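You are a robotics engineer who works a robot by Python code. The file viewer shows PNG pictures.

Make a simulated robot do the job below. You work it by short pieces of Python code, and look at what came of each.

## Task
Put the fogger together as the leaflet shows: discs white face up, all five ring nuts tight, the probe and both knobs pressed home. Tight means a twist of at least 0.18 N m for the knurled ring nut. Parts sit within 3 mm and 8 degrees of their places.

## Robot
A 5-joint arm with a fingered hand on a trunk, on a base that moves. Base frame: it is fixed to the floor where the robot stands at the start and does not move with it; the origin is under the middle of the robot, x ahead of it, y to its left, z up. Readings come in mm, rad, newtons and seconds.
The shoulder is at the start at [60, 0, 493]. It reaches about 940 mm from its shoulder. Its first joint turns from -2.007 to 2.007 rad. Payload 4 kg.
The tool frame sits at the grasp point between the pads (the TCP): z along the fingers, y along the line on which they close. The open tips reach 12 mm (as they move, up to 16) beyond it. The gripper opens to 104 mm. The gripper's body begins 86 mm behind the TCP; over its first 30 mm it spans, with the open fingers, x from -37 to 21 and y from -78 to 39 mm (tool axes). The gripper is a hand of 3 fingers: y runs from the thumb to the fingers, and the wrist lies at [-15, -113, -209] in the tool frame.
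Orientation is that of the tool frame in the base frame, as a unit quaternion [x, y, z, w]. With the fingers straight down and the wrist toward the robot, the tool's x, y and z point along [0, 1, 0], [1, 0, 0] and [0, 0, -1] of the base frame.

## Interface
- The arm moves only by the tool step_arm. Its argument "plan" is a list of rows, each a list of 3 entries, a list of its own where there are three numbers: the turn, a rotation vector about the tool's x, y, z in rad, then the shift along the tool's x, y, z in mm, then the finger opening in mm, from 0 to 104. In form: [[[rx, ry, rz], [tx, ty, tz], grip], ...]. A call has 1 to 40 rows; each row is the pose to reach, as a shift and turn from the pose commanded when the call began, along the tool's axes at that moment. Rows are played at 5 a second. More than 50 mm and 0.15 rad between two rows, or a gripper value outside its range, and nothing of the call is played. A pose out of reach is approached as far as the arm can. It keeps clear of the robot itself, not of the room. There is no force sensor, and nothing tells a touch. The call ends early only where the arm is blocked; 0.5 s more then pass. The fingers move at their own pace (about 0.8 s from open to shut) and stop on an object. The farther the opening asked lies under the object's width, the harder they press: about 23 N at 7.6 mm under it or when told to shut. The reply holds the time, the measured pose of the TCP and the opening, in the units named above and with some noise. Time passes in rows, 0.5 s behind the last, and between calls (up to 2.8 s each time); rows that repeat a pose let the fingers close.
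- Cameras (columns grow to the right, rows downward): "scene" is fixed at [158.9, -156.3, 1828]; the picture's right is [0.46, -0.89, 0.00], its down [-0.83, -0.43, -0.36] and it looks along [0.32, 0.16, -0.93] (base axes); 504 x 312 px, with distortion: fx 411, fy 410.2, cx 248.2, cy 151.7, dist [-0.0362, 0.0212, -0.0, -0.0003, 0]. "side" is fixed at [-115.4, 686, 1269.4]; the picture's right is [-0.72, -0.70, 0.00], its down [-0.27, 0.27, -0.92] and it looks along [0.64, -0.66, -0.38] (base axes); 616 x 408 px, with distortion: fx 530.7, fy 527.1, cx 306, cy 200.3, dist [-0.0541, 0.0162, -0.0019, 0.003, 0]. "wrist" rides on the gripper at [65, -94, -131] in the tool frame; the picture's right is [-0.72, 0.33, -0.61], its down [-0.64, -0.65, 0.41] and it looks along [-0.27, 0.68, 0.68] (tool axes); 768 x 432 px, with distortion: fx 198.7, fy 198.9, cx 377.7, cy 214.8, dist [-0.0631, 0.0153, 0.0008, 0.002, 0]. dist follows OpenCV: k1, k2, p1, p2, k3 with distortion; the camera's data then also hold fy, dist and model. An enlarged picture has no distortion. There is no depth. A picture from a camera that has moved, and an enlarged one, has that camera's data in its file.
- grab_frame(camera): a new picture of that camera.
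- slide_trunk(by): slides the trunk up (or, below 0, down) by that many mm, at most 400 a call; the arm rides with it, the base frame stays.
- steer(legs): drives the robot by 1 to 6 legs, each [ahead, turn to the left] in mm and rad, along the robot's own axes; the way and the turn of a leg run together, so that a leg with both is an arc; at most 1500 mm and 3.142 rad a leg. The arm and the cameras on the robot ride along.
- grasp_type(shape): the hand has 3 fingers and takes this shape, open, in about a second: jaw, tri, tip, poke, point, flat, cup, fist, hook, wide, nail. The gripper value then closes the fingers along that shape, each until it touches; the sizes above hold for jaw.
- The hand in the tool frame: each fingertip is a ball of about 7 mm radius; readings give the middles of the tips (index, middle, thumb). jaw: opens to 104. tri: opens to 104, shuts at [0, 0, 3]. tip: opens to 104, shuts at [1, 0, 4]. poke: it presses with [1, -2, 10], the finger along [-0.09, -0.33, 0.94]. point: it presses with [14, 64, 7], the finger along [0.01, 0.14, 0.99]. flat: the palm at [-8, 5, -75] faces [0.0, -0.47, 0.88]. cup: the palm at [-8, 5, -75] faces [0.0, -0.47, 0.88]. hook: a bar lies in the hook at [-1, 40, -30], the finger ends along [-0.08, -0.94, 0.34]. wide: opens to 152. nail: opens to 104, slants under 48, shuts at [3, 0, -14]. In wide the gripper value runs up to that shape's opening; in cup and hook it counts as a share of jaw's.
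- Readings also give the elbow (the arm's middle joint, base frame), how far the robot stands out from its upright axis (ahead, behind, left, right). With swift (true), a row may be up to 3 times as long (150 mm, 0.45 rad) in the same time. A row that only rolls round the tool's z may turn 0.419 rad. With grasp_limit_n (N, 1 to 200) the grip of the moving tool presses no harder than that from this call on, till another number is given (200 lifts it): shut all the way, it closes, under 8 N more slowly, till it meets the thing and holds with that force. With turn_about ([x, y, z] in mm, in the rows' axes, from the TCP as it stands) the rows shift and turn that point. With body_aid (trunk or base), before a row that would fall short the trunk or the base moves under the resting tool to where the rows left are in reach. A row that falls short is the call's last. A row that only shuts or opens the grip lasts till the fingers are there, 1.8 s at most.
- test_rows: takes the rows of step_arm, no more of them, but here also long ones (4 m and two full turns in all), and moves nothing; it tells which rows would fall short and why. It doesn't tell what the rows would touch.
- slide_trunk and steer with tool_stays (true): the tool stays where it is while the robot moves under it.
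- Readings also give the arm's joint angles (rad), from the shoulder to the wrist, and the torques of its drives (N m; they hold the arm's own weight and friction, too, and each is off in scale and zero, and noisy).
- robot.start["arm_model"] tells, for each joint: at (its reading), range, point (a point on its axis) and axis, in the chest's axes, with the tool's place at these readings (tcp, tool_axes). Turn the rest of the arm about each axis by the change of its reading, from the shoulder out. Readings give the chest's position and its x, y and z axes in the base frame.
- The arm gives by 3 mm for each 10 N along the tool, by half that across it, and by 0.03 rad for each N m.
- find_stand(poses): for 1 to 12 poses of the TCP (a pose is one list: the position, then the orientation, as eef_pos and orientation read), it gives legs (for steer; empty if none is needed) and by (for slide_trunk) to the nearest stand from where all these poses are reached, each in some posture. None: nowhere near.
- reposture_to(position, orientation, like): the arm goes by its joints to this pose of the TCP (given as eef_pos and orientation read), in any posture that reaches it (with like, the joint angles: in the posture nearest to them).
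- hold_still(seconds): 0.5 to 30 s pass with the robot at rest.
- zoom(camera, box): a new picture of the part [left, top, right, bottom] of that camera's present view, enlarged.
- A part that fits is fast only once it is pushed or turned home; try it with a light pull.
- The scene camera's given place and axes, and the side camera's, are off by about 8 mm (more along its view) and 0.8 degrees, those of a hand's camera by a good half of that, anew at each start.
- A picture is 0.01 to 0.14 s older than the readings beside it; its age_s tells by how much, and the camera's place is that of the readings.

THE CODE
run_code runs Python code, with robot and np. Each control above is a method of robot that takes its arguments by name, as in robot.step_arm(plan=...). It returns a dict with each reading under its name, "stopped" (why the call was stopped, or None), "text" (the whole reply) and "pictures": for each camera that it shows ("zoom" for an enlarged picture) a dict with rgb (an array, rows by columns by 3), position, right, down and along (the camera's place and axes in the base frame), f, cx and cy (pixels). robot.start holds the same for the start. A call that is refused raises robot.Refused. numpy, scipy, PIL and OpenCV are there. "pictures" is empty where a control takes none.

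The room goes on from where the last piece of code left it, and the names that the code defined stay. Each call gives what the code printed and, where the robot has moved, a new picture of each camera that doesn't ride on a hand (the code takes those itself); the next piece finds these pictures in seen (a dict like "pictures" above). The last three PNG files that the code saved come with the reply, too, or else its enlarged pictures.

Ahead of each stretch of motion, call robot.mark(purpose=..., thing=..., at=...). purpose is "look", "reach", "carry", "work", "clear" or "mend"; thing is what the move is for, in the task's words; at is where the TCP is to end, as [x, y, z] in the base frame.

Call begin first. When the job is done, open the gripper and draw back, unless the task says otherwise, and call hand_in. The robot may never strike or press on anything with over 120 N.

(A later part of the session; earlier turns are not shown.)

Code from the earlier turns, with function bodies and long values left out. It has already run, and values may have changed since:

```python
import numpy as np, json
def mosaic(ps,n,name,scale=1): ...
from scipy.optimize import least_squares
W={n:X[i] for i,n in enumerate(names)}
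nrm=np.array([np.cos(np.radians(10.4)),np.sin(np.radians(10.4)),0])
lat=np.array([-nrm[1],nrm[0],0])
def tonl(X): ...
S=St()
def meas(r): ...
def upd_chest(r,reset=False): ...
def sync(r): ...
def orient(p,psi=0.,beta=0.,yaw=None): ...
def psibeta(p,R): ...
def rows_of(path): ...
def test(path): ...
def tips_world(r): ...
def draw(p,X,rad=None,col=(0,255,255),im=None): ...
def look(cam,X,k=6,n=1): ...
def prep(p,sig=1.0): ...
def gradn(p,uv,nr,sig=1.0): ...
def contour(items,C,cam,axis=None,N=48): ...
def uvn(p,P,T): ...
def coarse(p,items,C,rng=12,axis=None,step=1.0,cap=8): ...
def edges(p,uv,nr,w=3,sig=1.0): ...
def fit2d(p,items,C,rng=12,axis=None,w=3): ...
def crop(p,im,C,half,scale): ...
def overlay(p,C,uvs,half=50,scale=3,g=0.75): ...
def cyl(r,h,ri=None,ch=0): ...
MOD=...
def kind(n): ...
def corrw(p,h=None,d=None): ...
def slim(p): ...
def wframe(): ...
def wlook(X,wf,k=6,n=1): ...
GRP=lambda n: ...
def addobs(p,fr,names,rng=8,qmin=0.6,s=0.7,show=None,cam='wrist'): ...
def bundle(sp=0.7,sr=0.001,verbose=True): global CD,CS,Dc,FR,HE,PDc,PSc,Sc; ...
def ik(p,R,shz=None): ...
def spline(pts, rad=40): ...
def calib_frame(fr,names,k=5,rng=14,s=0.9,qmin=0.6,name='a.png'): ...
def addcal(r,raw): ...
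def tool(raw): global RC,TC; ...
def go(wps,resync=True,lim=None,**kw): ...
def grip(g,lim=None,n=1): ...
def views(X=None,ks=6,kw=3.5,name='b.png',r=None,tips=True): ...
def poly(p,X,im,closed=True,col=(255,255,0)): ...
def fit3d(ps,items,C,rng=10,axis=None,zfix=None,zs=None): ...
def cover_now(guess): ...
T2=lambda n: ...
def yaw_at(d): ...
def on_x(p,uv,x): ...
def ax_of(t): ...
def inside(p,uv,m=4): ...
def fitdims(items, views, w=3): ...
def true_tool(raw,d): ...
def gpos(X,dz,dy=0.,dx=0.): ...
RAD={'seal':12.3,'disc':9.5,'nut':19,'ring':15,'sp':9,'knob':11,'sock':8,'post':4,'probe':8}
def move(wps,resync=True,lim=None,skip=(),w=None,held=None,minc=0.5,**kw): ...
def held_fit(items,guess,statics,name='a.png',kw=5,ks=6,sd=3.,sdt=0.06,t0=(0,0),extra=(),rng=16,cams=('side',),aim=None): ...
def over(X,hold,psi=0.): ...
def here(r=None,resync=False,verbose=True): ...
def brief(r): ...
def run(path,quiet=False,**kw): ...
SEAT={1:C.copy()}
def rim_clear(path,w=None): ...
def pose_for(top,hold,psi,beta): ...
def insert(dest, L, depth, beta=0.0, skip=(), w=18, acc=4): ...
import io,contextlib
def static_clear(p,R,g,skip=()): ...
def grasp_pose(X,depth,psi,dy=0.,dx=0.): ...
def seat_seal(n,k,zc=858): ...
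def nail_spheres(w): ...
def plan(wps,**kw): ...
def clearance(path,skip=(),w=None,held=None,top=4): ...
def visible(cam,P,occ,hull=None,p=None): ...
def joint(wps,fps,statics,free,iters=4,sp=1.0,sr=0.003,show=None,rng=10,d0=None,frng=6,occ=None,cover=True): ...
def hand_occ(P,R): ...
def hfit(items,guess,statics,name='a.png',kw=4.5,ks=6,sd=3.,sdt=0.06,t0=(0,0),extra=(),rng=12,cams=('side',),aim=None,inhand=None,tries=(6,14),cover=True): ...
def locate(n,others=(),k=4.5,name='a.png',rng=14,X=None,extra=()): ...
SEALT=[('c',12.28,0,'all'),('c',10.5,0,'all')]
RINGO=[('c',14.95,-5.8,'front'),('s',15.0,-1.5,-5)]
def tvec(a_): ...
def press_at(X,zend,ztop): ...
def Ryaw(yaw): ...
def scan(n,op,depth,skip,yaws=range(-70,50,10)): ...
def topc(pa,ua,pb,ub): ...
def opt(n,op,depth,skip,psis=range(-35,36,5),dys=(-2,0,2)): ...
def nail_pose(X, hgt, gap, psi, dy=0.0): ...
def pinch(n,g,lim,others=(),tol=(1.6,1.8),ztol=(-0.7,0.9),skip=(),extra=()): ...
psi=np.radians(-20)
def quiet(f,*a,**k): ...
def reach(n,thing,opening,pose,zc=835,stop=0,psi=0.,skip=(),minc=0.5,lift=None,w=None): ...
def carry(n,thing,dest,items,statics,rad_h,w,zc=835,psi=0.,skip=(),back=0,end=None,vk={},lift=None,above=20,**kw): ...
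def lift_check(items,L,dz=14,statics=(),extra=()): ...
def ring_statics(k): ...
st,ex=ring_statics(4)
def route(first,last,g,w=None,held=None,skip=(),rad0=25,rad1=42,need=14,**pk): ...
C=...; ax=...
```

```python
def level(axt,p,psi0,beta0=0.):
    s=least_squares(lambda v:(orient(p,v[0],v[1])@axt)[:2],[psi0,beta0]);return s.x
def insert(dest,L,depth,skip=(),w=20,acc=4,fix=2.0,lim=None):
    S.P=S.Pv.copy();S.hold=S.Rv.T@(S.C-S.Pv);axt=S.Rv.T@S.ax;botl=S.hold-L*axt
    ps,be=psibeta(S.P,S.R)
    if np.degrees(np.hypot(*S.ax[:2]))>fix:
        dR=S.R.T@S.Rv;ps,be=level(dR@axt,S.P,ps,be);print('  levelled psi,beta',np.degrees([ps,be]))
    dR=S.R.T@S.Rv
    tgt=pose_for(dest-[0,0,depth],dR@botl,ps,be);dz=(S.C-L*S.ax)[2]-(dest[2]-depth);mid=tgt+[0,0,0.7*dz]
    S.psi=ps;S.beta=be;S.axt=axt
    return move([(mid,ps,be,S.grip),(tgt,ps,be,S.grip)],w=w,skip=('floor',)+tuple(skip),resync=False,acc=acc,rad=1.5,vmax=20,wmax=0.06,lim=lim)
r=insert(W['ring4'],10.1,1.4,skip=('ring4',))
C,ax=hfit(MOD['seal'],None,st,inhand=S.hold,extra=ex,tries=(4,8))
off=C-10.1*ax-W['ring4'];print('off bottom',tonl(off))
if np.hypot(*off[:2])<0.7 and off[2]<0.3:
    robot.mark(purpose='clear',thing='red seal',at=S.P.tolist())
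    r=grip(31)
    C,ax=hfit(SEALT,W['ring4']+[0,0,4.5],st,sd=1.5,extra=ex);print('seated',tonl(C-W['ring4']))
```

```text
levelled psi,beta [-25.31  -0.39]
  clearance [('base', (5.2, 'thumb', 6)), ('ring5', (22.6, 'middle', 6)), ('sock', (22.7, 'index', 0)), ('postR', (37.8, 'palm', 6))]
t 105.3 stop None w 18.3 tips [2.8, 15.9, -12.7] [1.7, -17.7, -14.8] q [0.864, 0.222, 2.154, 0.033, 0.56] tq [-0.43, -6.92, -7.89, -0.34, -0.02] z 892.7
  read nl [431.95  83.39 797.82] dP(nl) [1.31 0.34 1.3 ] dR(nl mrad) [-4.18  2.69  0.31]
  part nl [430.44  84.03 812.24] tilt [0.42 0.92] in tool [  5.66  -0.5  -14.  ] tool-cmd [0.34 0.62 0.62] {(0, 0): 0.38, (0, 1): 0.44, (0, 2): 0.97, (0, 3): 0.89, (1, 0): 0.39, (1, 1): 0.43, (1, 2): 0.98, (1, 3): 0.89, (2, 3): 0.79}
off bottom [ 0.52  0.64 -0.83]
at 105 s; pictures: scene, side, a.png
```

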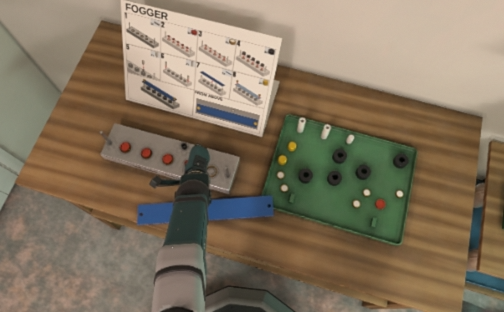

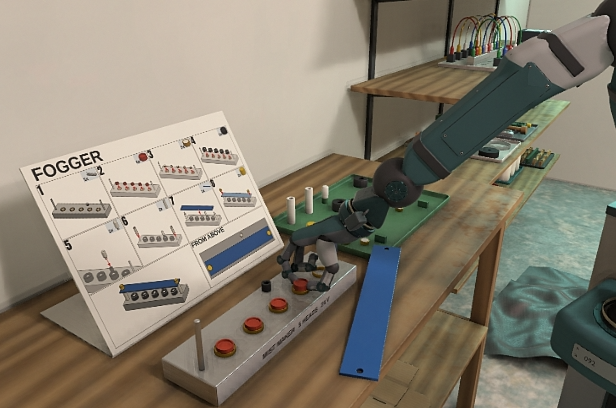

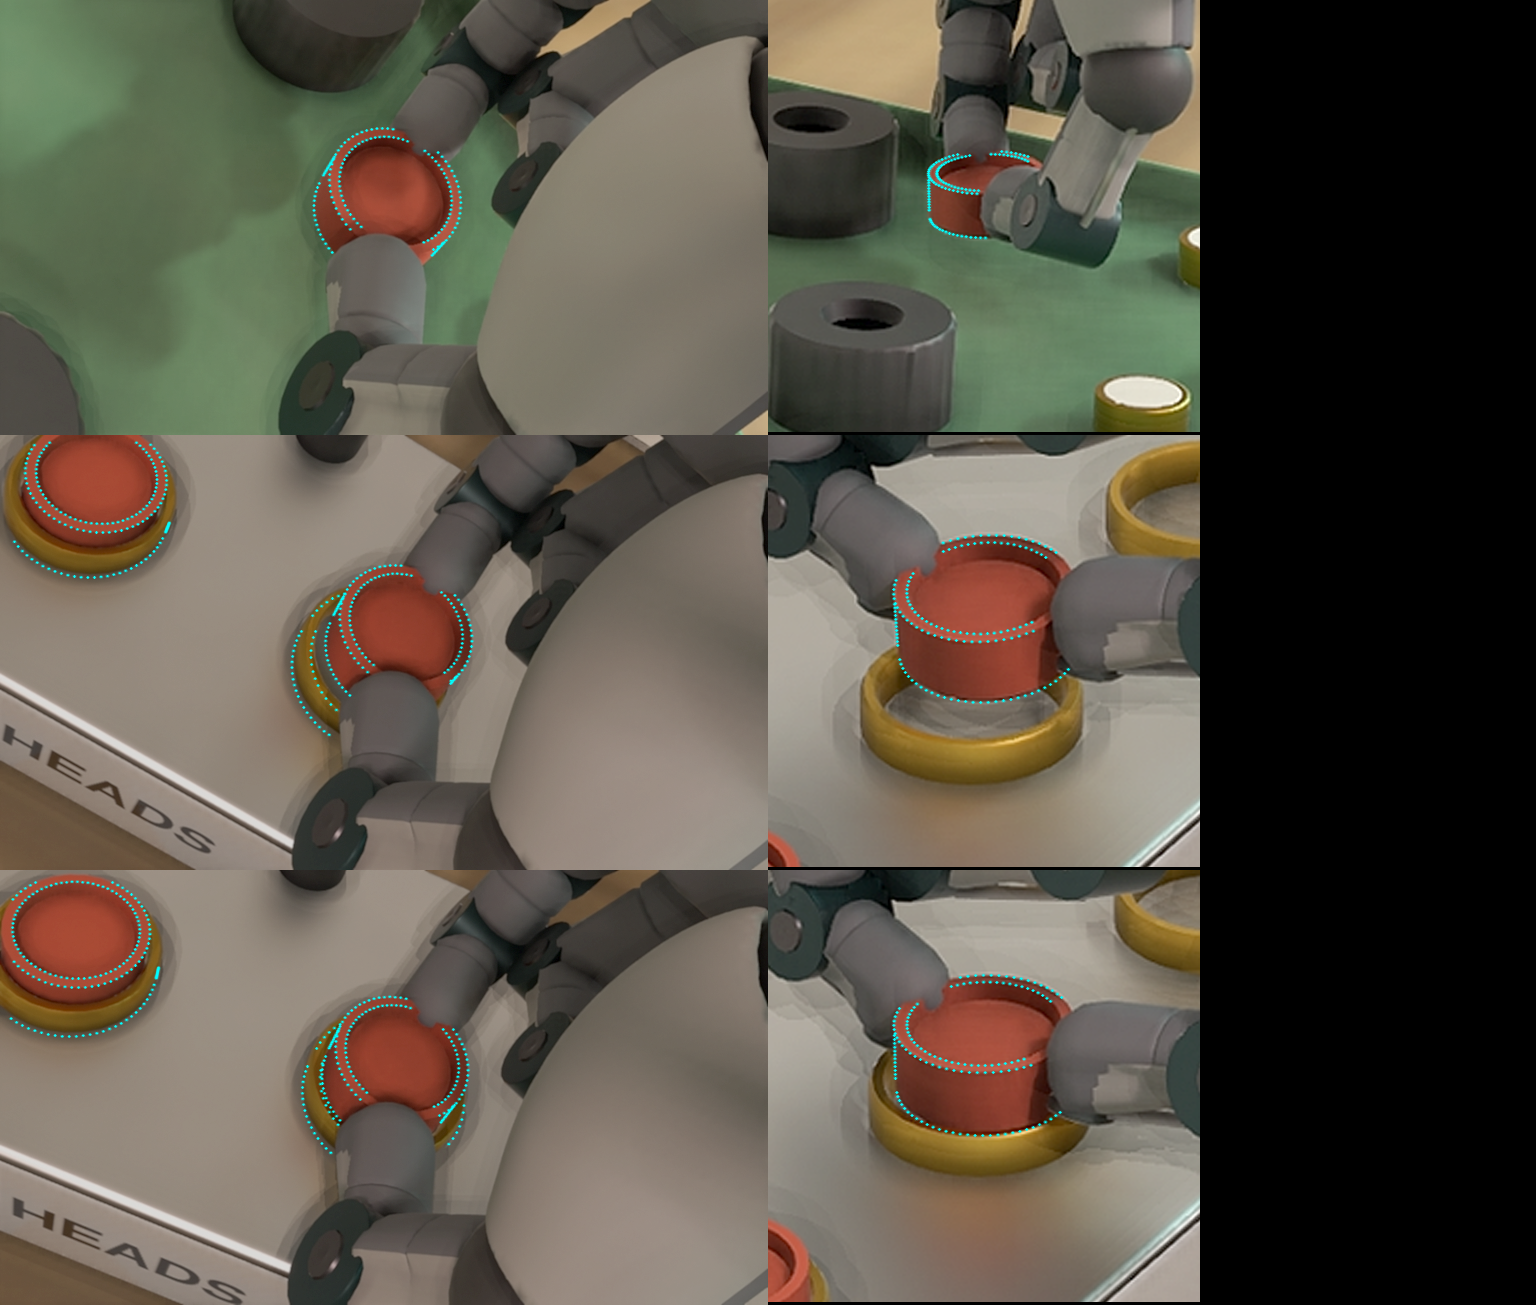

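```python
robot.mark(purpose='clear',thing='red seal',at=S.P.tolist())
r=grip(31)
C,ax=hfit(SEALT,W['ring4']+[0,0,4.5],st,sd=1.5,extra=ex);print('seated',tonl(C-W['ring4']))
```

```text
t 106.5 stop None w 31.3 tips [1.9, 22.6, -14.1] [1.4, -24.3, -14.9] q [0.864, 0.223, 2.154, 0.031, 0.56] tq [-0.27, -8.04, -9.24, -0.52, 0.04] z 892.7
  read nl [431.77  83.14 795.96] dP(nl) [ 1.13  0.09 -0.57] dR(nl mrad) [-4.03  1.93  3.3 ]
  part nl [430.69  83.61 807.49] tilt [-0.11 -0.03] in tool [  4.02  -0.47 -11.06] tool-cmd [ 0.59  0.71 -0.79] {(0, 0): 0.31, (0, 1): 0.4, (0, 2): 0.98, (0, 3): 0.96, (1, 0): 0.32, (1, 1): 0.48, (1, 2): 0.99, (1, 3): 0.96, (2, 3): 0.87}
seated [0.85 0.38 4.53]
at 107 s; pictures: scene, side, a.png
```

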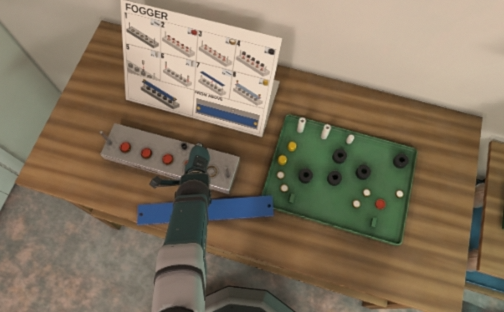

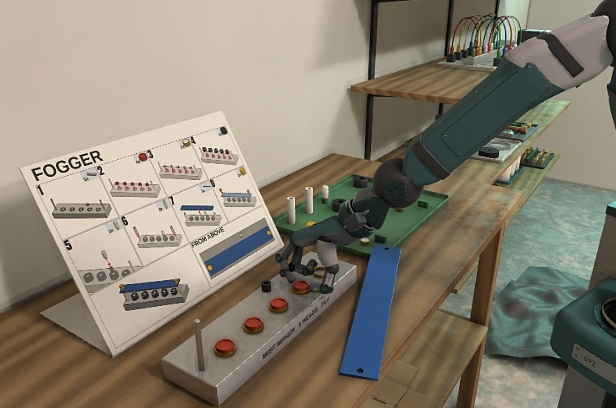

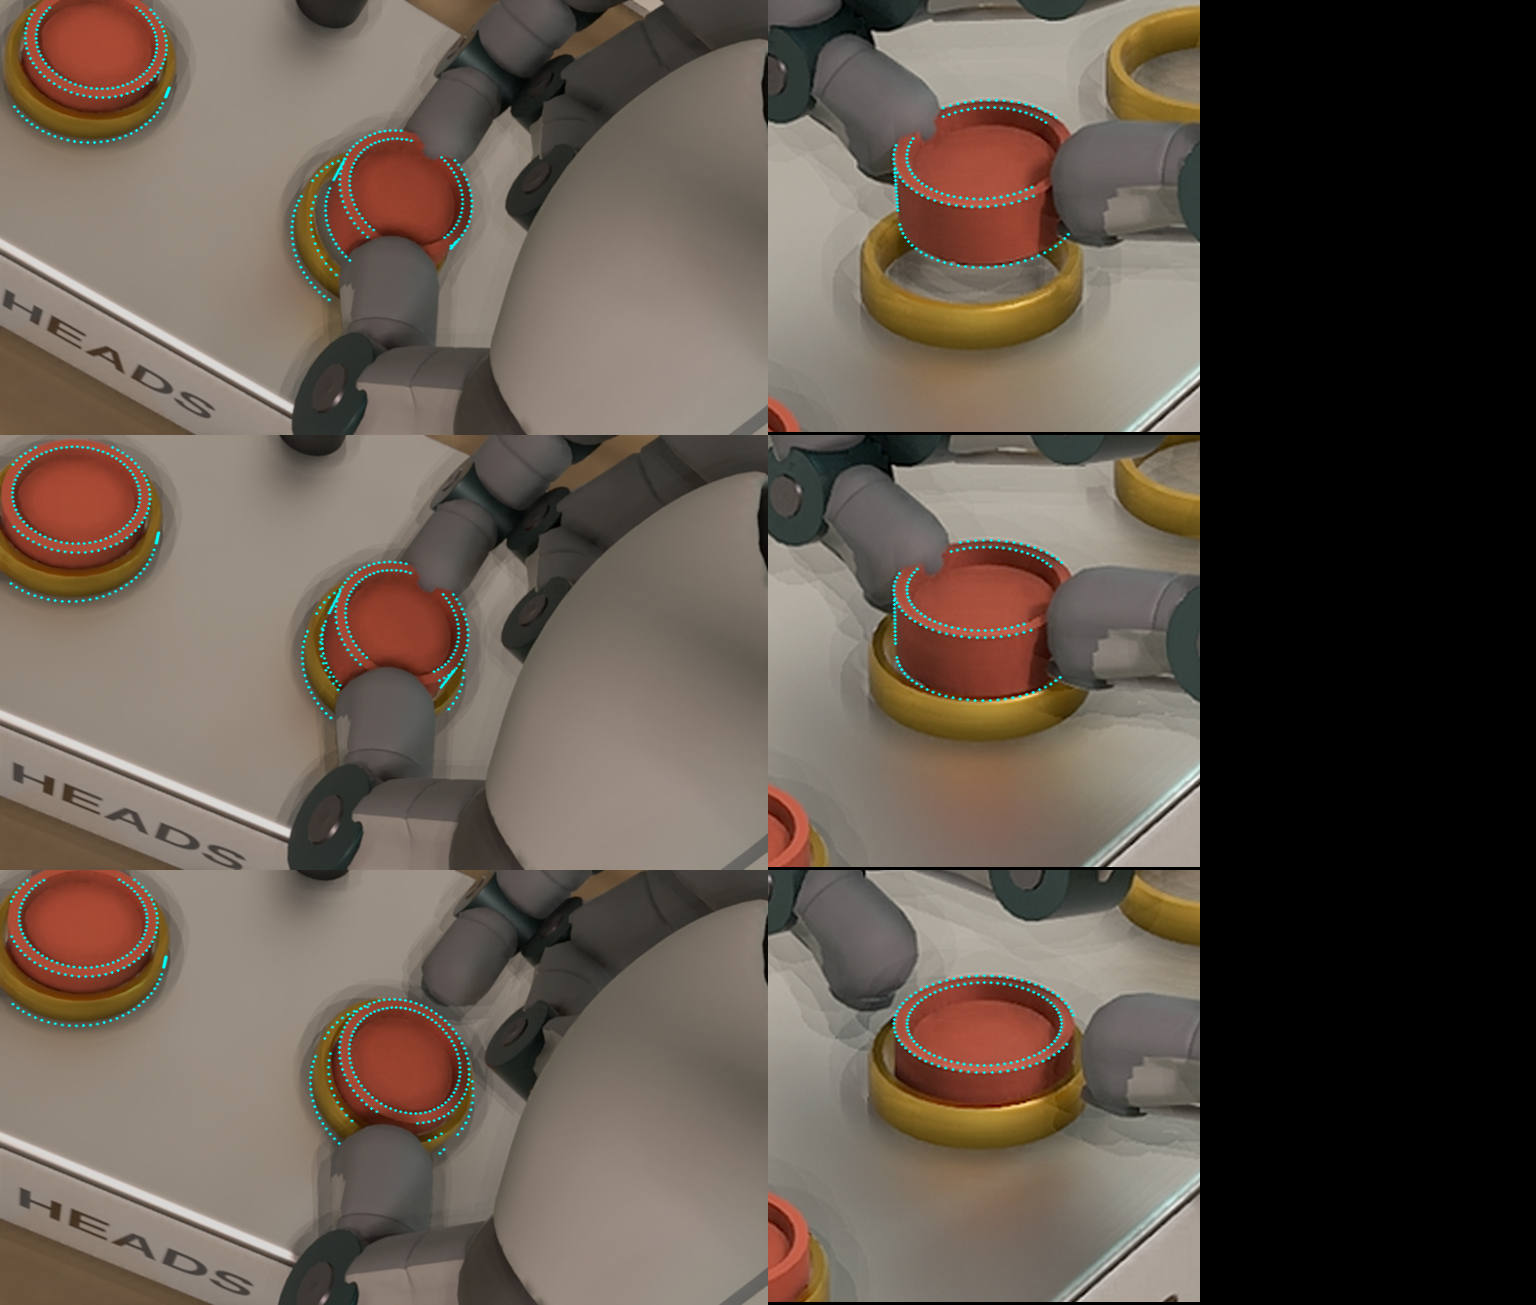

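```python
SEAT[4]=C.copy();S.P=S.Pv.copy()
for k in range(1,6): W['ring%d'%k]=W['ring%d'%k]+0.3*nrm
RAD['s']=12.3
for k in SEAT: W['s%d'%k]=SEAT[k]
psi=np.radians(-10);pose=nail_pose(W['seal5'],10.1,1.2,psi,-0.5);print(ik(*pose))
pp=over(W['ring5']+[0,0,9],np.array([3,-1,-15.]),psi);print('at ring5',static_clear(pp,orient(pp,psi),31,['ring5']))
r=reach('seal5','red seal',31,pose,psi=psi,stop=0,zc=836,skip=('s4','ring4'))
r=pinch('seal5',0,5,['disc2','disc4','nut4'],extra=[W['disc2']])
C,ax=hfit(MOD['seal'],W['seal5']-S.R[:,1],[(MOD['disc'],W['disc2']),(MOD['disc'],W['disc4'])],extra=[W['disc2']],sd=2)
```

```text
(array([1.78, 0.5 , 1.8 , 0.19, 0.22]), np.float64(0.011982639994976823))
at ring5 ('postR', 4.3, 'palm', 99)
  at grasp ('supR2', 5.5, 'thumb', np.float64(30.7)) via [array([520.,   0., 836.])]
  clearance [('supR2', (5.5, 'thumb', 18)), ('base', (5.7, 'thumb', 0)), ('disc3', (6.6, 'index', 18)), ('supR1', (9.8, 'thumb', 18))]
t 110.8 stop None w 31.0 tips [1.9, 22.6, -14.1] [1.4, -24.3, -14.9] q [1.784, 0.508, 1.785, 0.19, 0.211] tq [-0.63, -10.87, -9.22, -0.53, 0.06] z 892.7
  read nl [ 480.92 -433.73  759.72] dP(nl) [ 2.11 -0.51  0.97] dR(nl mrad) [-4.35  1.8   4.22]
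  seen: tool-cmd [ 0.74 -1.72  0.25] seal5 in tool [  3.22  -1.48 -15.01] [0.97, 0.47, 0.5, 0.95, 0.49]
t 111.9 stop None w 20.0 tips [3.7, 15.9, -13.9] [1.5, -19.4, -15.3] q [1.784, 0.508, 1.785, 0.19, 0.211] tq [-0.25, -11.08, -9.31, -0.51, 0.01] z 892.7
  read nl [ 480.91 -433.89  759.61] dP(nl) [1.36 1.06 0.62] dR(nl mrad) [-4.34  2.05  4.17]
  part nl [ 479.69 -431.98  774.67] tilt [0.75 0.26] in tool [  4.29  -2.32 -16.53] tool-cmd [ 0.45 -0.23 -1.25] {(0, 0): 0.64, (0, 1): 0.72, (0, 2): 0.84, (1, 0): 0.62, (1, 2): 0.85, (2, 2): 0.66}
at 112 s; pictures: scene, side, a.png
```

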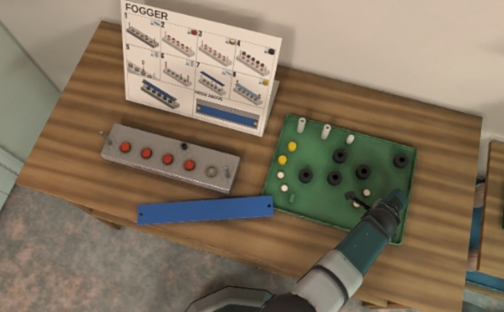

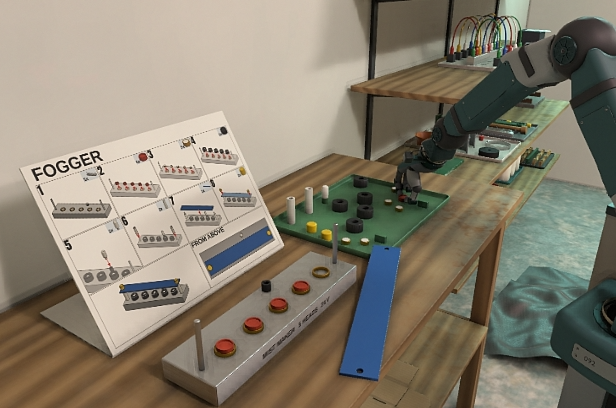

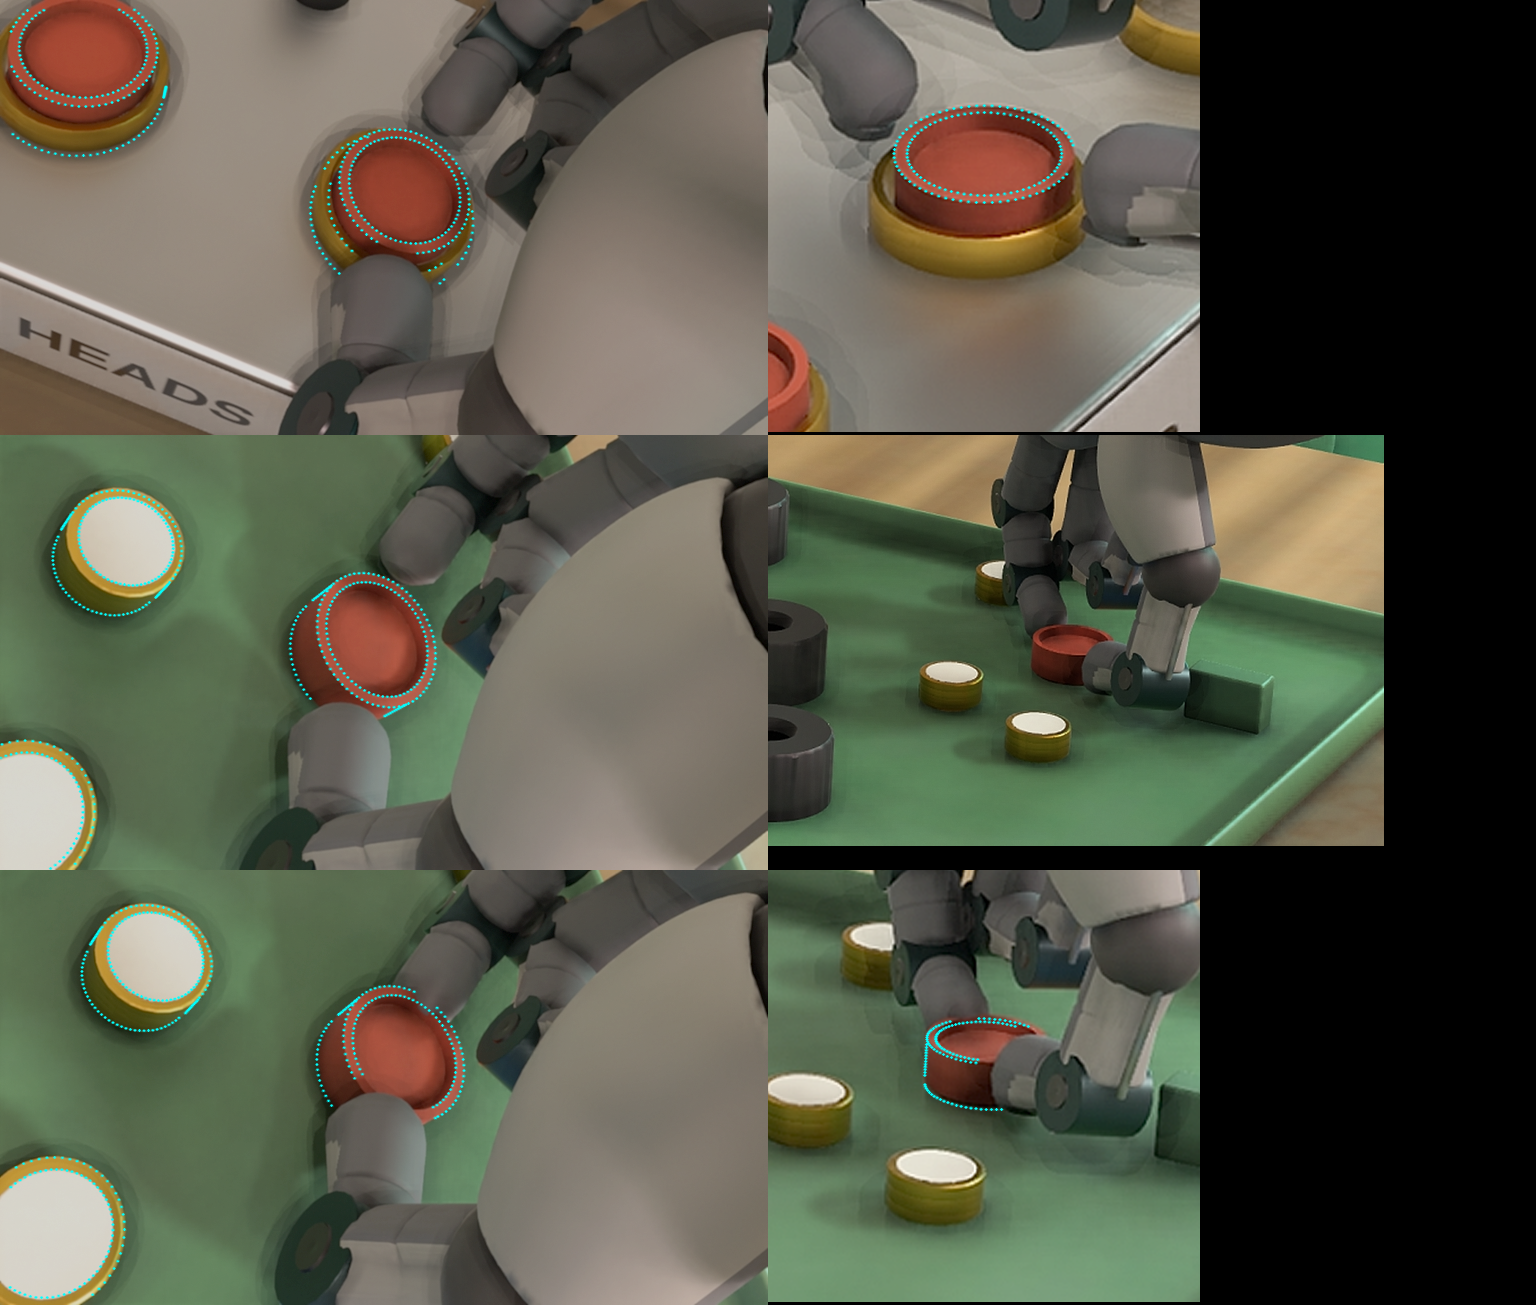

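```python
S.Pv=S.Pv+[0,0,1.0];S.C=S.C.copy()
robot.mark(purpose='carry',thing='red seal into ring 5',at=(W['ring5']+[0,0,-6]).tolist())
lift_check(MOD['seal'],10.1)
st,ex=ring_statics(5)
C,ax=carry('seal5','red seal into ring 5',W['ring5']+[0,0,15.5],MOD['seal'],st,(12.3,10),20,zc=830,skip=('ring5',),psi=S.psi,extra=ex)
print('off bottom',tonl(C-10.1*ax-W['ring5']))
a=look('side',W['postR'],5);b=look('scene',W['postR'],5);mosaic([a,b],2,'b.png',1.4)
```

```text
t 112.8 stop None w 18.4 tips [2.9, 17.0, -13.7] [2.9, -17.3, -15.6] q [1.784, 0.485, 1.777, 0.22, 0.211] tq [-0.22, -10.68, -9.78, -0.43, 0.03] z 892.7
  part nl [ 481.04 -432.77  787.79] tilt [0.55 0.49] in tool [  3.94  -0.62 -14.59] tool-cmd [ 0.42  0.33 -0.04] {(0, 0): 0.92, (1, 0): 0.79}
  clearance [('postR', (8.1, 'palm', 17)), ('base', (10.7, 'held', 17)), ('supR2', (11.4, 'thumb', 0)), ('supR1', (15.7, 'thumb', 0))]
t 116.7 stop None w 18.3 tips [2.9, 17.0, -13.7] [2.9, -17.3, -15.6] q [0.963, 0.173, 2.136, 0.176, 0.218] tq [-0.17, -7.5, -9.37, -0.5, 0.04] z 892.7
  read nl [430.05  20.27 804.27] dP(nl) [-0.62  0.94  0.78] dR(nl mrad) [-2.08  1.28 -0.12]
  part nl [429.01  22.26 819.92] tilt [0.95 0.43] in tool [  4.15  -0.64 -14.78] tool-cmd [-0.87  0.8   1.25] {(0, 0): 0.28, (0, 1): 0.4, (0, 2): 1.0, (0, 3): 0.92, (1, 0): 0.56, (1, 1): 0.52, (1, 2): 0.98, (1, 3): 0.94, (2, 3): 0.71}
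off bottom [-1.03  0.94  6.86]
at 117 s; pictures: scene, side, a.png, b.png
```

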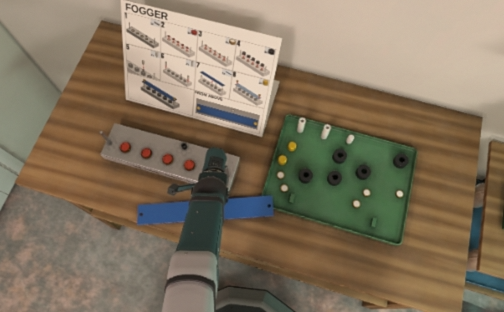

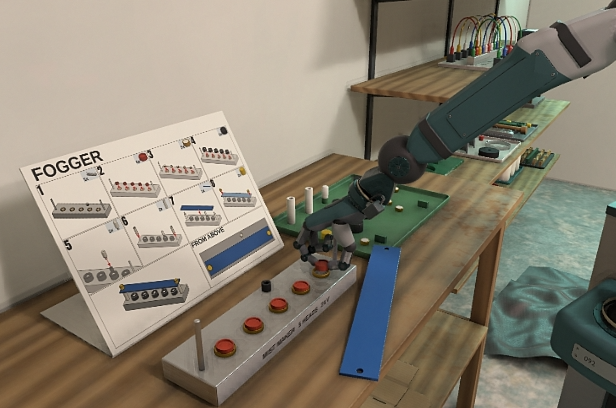

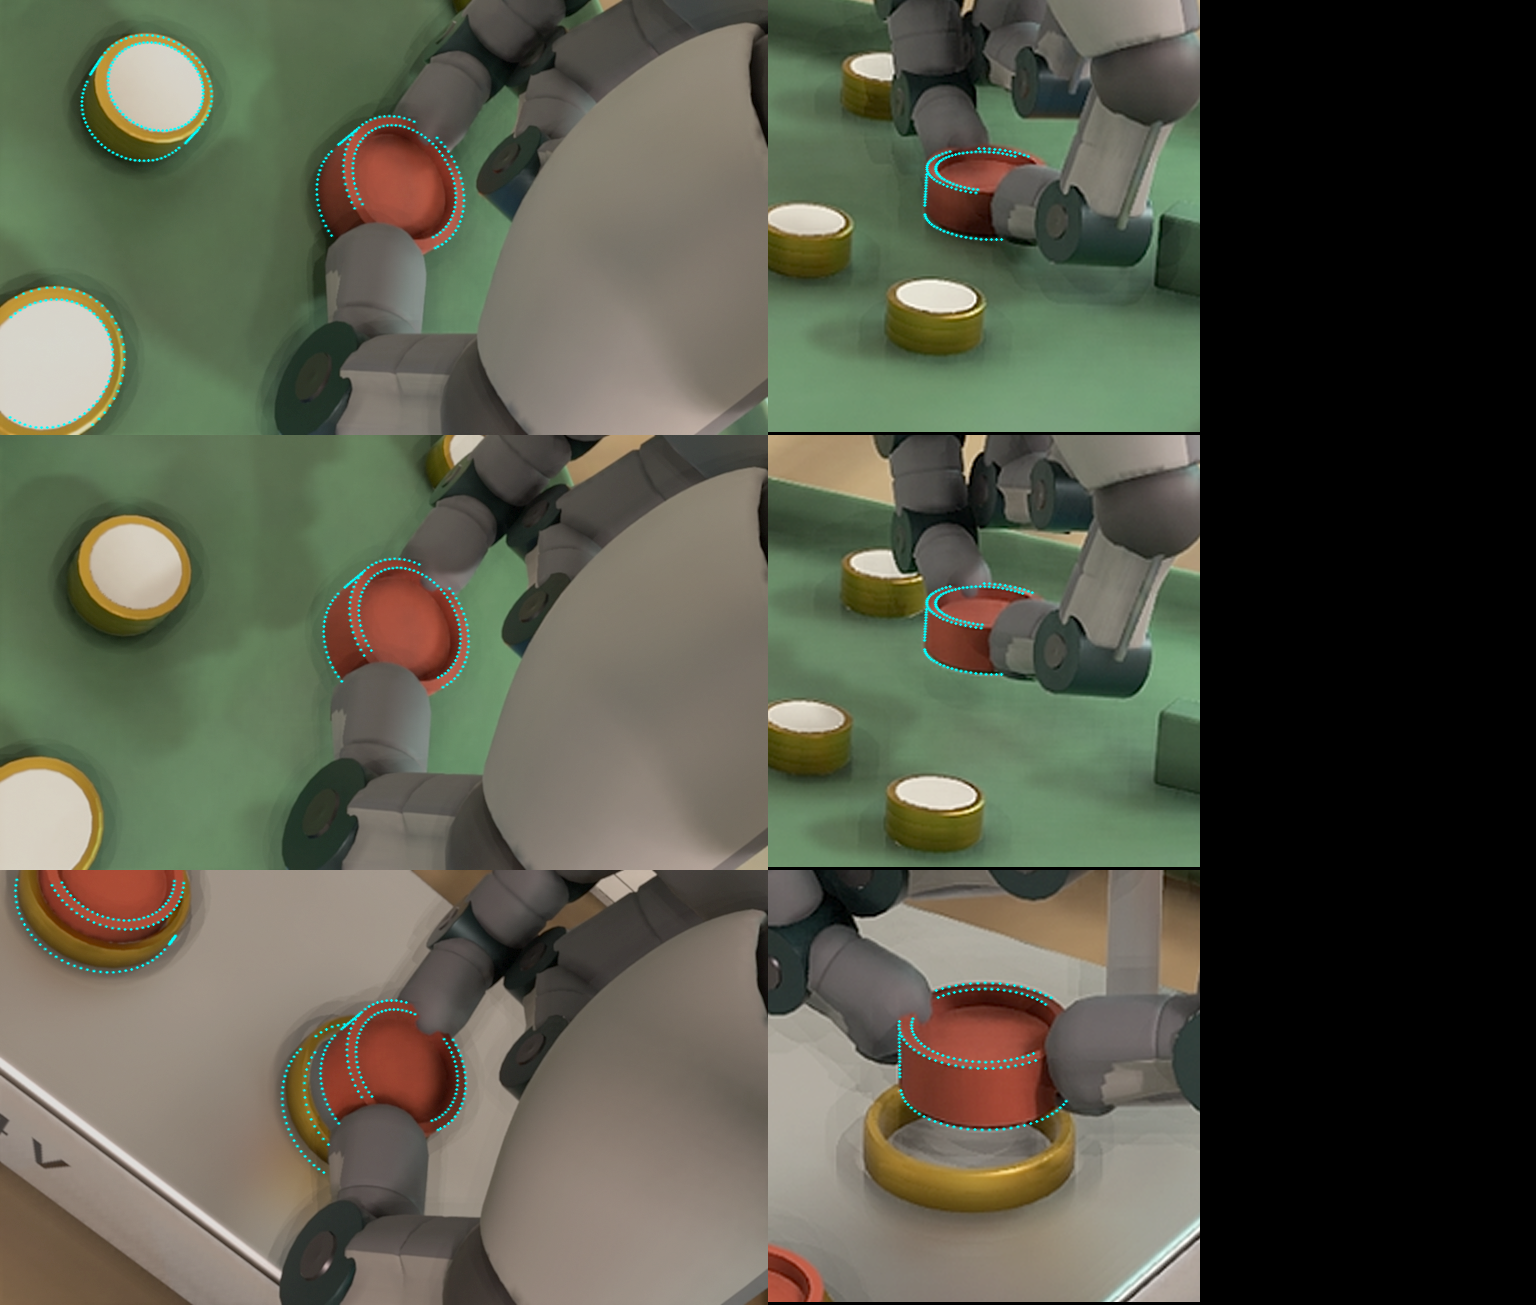

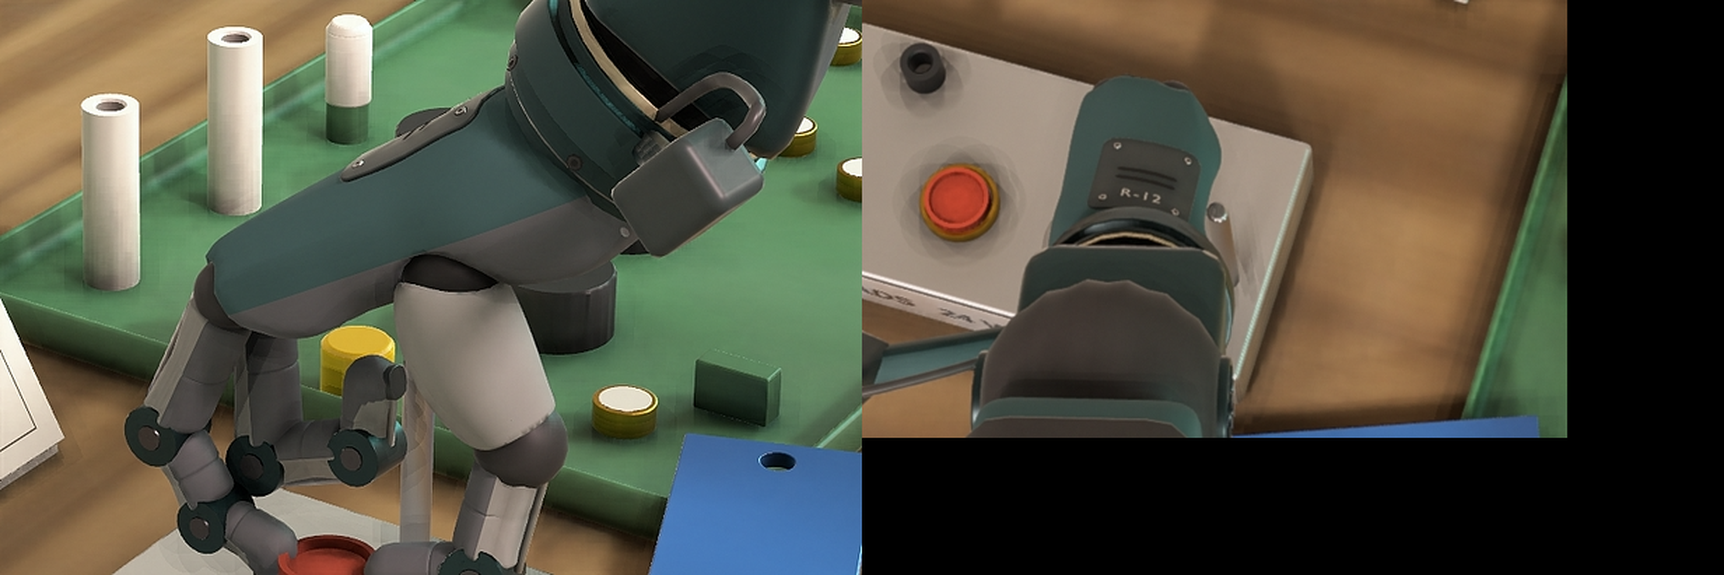

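```python
r=insert(W['ring5'],10.1,1.3,skip=('ring5',))
C,ax=hfit(MOD['seal'],None,st,inhand=S.hold,extra=ex,tries=(4,8))
off=C-10.1*ax-W['ring5'];print('off bottom',tonl(off))
if np.hypot(*off[:2])<0.85 and off[2]<0.3:
    robot.mark(purpose='clear',thing='red seal',at=S.P.tolist())
    r=grip(26)
    C,ax=hfit(SEALT,W['ring5']+[0,0,4.5],st,sd=1.5,extra=ex);print('seated',tonl(C-W['ring5']))
```

```text
clearance [('postR', (3.6, 'palm', 2)), ('base', (5.7, 'thumb', 2)), ('ring4', (42.8, 'index', 2)), ('s4', (45.3, 'index', 2))]
t 117.6 stop None w 18.7 tips [3.2, 16.5, -13.4] [2.5, -17.8, -16.4] q [0.965, 0.192, 2.14, 0.155, 0.218] tq [-0.47, -7.49, -8.36, -0.33, 0.01] z 892.7
  read nl [431.97  18.72 796.11] dP(nl) [ 1.15 -0.48 -0.46] dR(nl mrad) [-2.54  1.55 -1.73]
  part nl [430.85  21.44 812.23] tilt [1.82 0.56] in tool [  3.95  -0.22 -15.32] tool-cmd [ 0.38  0.37 -0.05] {(0, 0): 0.41, (0, 1): 0.4, (0, 2): 1.0, (0, 3): 0.91, (1, 1): 0.55, (1, 2): 0.99, (1, 3): 0.89, (2, 3): 0.68}
off bottom [ 0.65  0.1  -0.83]
t 118.7 stop None w 25.7 tips [3.4, 20.2, -14.1] [2.4, -21.1, -15.3] q [0.965, 0.192, 2.142, 0.154, 0.218] tq [-0.21, -7.37, -9.09, -0.45, 0.03] z 892.7
  read nl [431.65  18.68 795.81] dP(nl) [ 0.83 -0.52 -0.76] dR(nl mrad) [-2.57  1.66 -1.66]
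  part nl [432.29  21.96 808.19] tilt [3.37 2.11] in tool [  3.83   1.63 -11.49] tool-cmd [ 0.    0.33 -0.27] {(0, 0): 0.37, (0, 1): 0.36, (0, 3): 0.45, (1, 1): 0.52, (1, 2): 0.98, (1, 3): 0.63, (2, 3): 0.46}
seated [2.41 0.71 5.22]
at 119 s; pictures: scene, side, a.png
```

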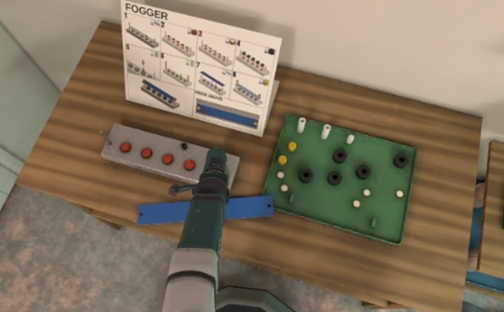

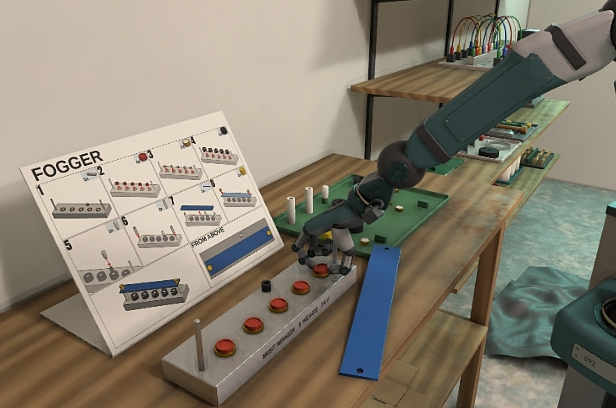

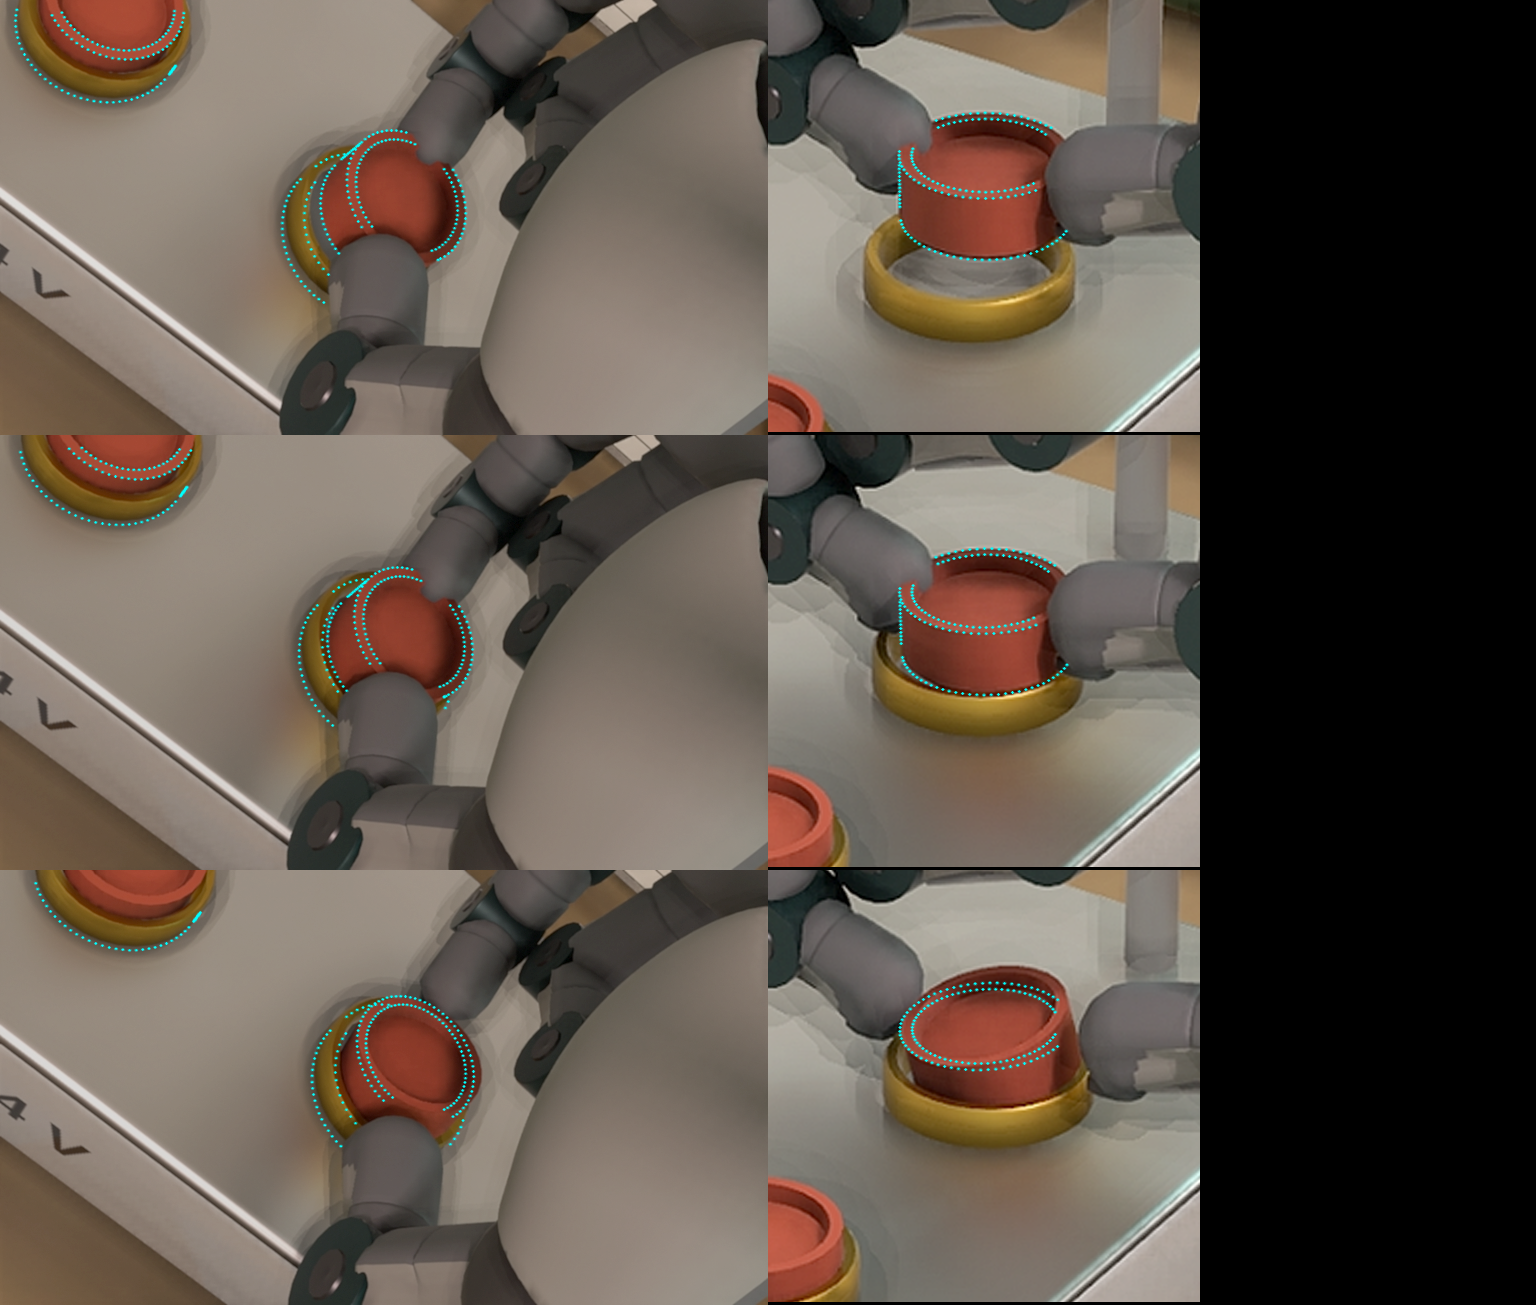

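```python
t0=tvec(np.array([0,0,1.])+0.22*S.R[:,1])
C,ax=hfit(SEALT,W['ring5']+[0,0,7]+2*S.R[:,1],st,sd=2,extra=ex,t0=t0,sdt=0.15,tries=(8,16),ks=8);print('lies',tonl(C-W['ring5']),'bottom',tonl(C-10.1*ax-W['ring5']))
def press_at(X,zend,ztop,thing,psi=0.):
    t=np.array(S.r['fingertips'])[2];nail=np.array([2,t[1]-1.0,-6.4]);ps0=psibeta(S.P,S.R)[0]
    c=pose_for(np.r_[X[:2],zend],nail,psi,0);b=c+[0,0,ztop-zend];a=S.P.copy();a[2]=b[2]
    robot.mark(purpose='mend',thing=thing,at=c.tolist())
    path=[(q,orient(q,ps0+(psi-ps0)*f),S.grip) for q,f in((S.P+0.6*(a-S.P),0.1),(a+0.1*(b-a),.4),(a+0.6*(b-a),.8),(b,1),(b+0.4*(c-b),1),(b+0.75*(c-b),1),(c,1))]
    clearance(path,('floor',));r=run(path);here(r);S.psi=psi;return r
S.P=S.Pv.copy();dn=ax*[1,1,0];tl=np.linalg.norm(dn);dn/=tl
if tl>0.08:
    r=press_at(W['ring5']-10.0*dn,808.3,816.0,'red seal: press it level')
    C,ax=hfit(SEALT,W['ring5']+[0,0,4.5],st,sd=1.5,extra=ex,sdt=0.1);print('seated',tonl(C-W['ring5']))
```

```text
part nl [432.22  22.31 810.02] tilt [ 9.34 10.1 ] in tool [  4.42   1.53 -13.37] tool-cmd [ 0.07  0.35 -0.38] {(0, 0): 0.34, (0, 1): 0.39, (0, 2): 1.0, (0, 3): 0.97, (1, 1): 0.57, (1, 2): 0.97, (1, 3): 0.9, (2, 3): 0.98}
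lies [2.35 1.07 7.05] bottom [ 0.7  -0.71 -2.75]
  clearance [('ring5', (2.5, 'thumb', 0)), ('postR', (5.4, 'palm', 0)), ('base', (7.4, 'thumb', 0)), ('ring4', (43.3, 'index', 0))]
t 121.0 stop None w 26.7 tips [2.3, 21.1, -14.0] [2.4, -21.1, -15.3] q [0.962, 0.22, 2.066, 0.211, 0.0] tq [-0.28, -7.99, -9.1, -0.53, 0.04] z 892.7
  read nl [445.03  18.02 801.78] dP(nl) [ 0.11  0.16 -0.12] dR(nl mrad) [-0.72  4.33 -1.94]
  part nl [431.52  21.3  807.61] tilt [ 0.17 -0.21] in tool [  6.52 -11.97  -5.98] tool-cmd [-0.16  0.31 -0.32] {(0, 0): 0.27, (0, 3): 0.97, (1, 1): 0.33, (1, 2): 0.98, (2, 3): 0.8}
seated [1.65 0.06 4.65]
at 121 s; pictures: scene, side, a.png
```

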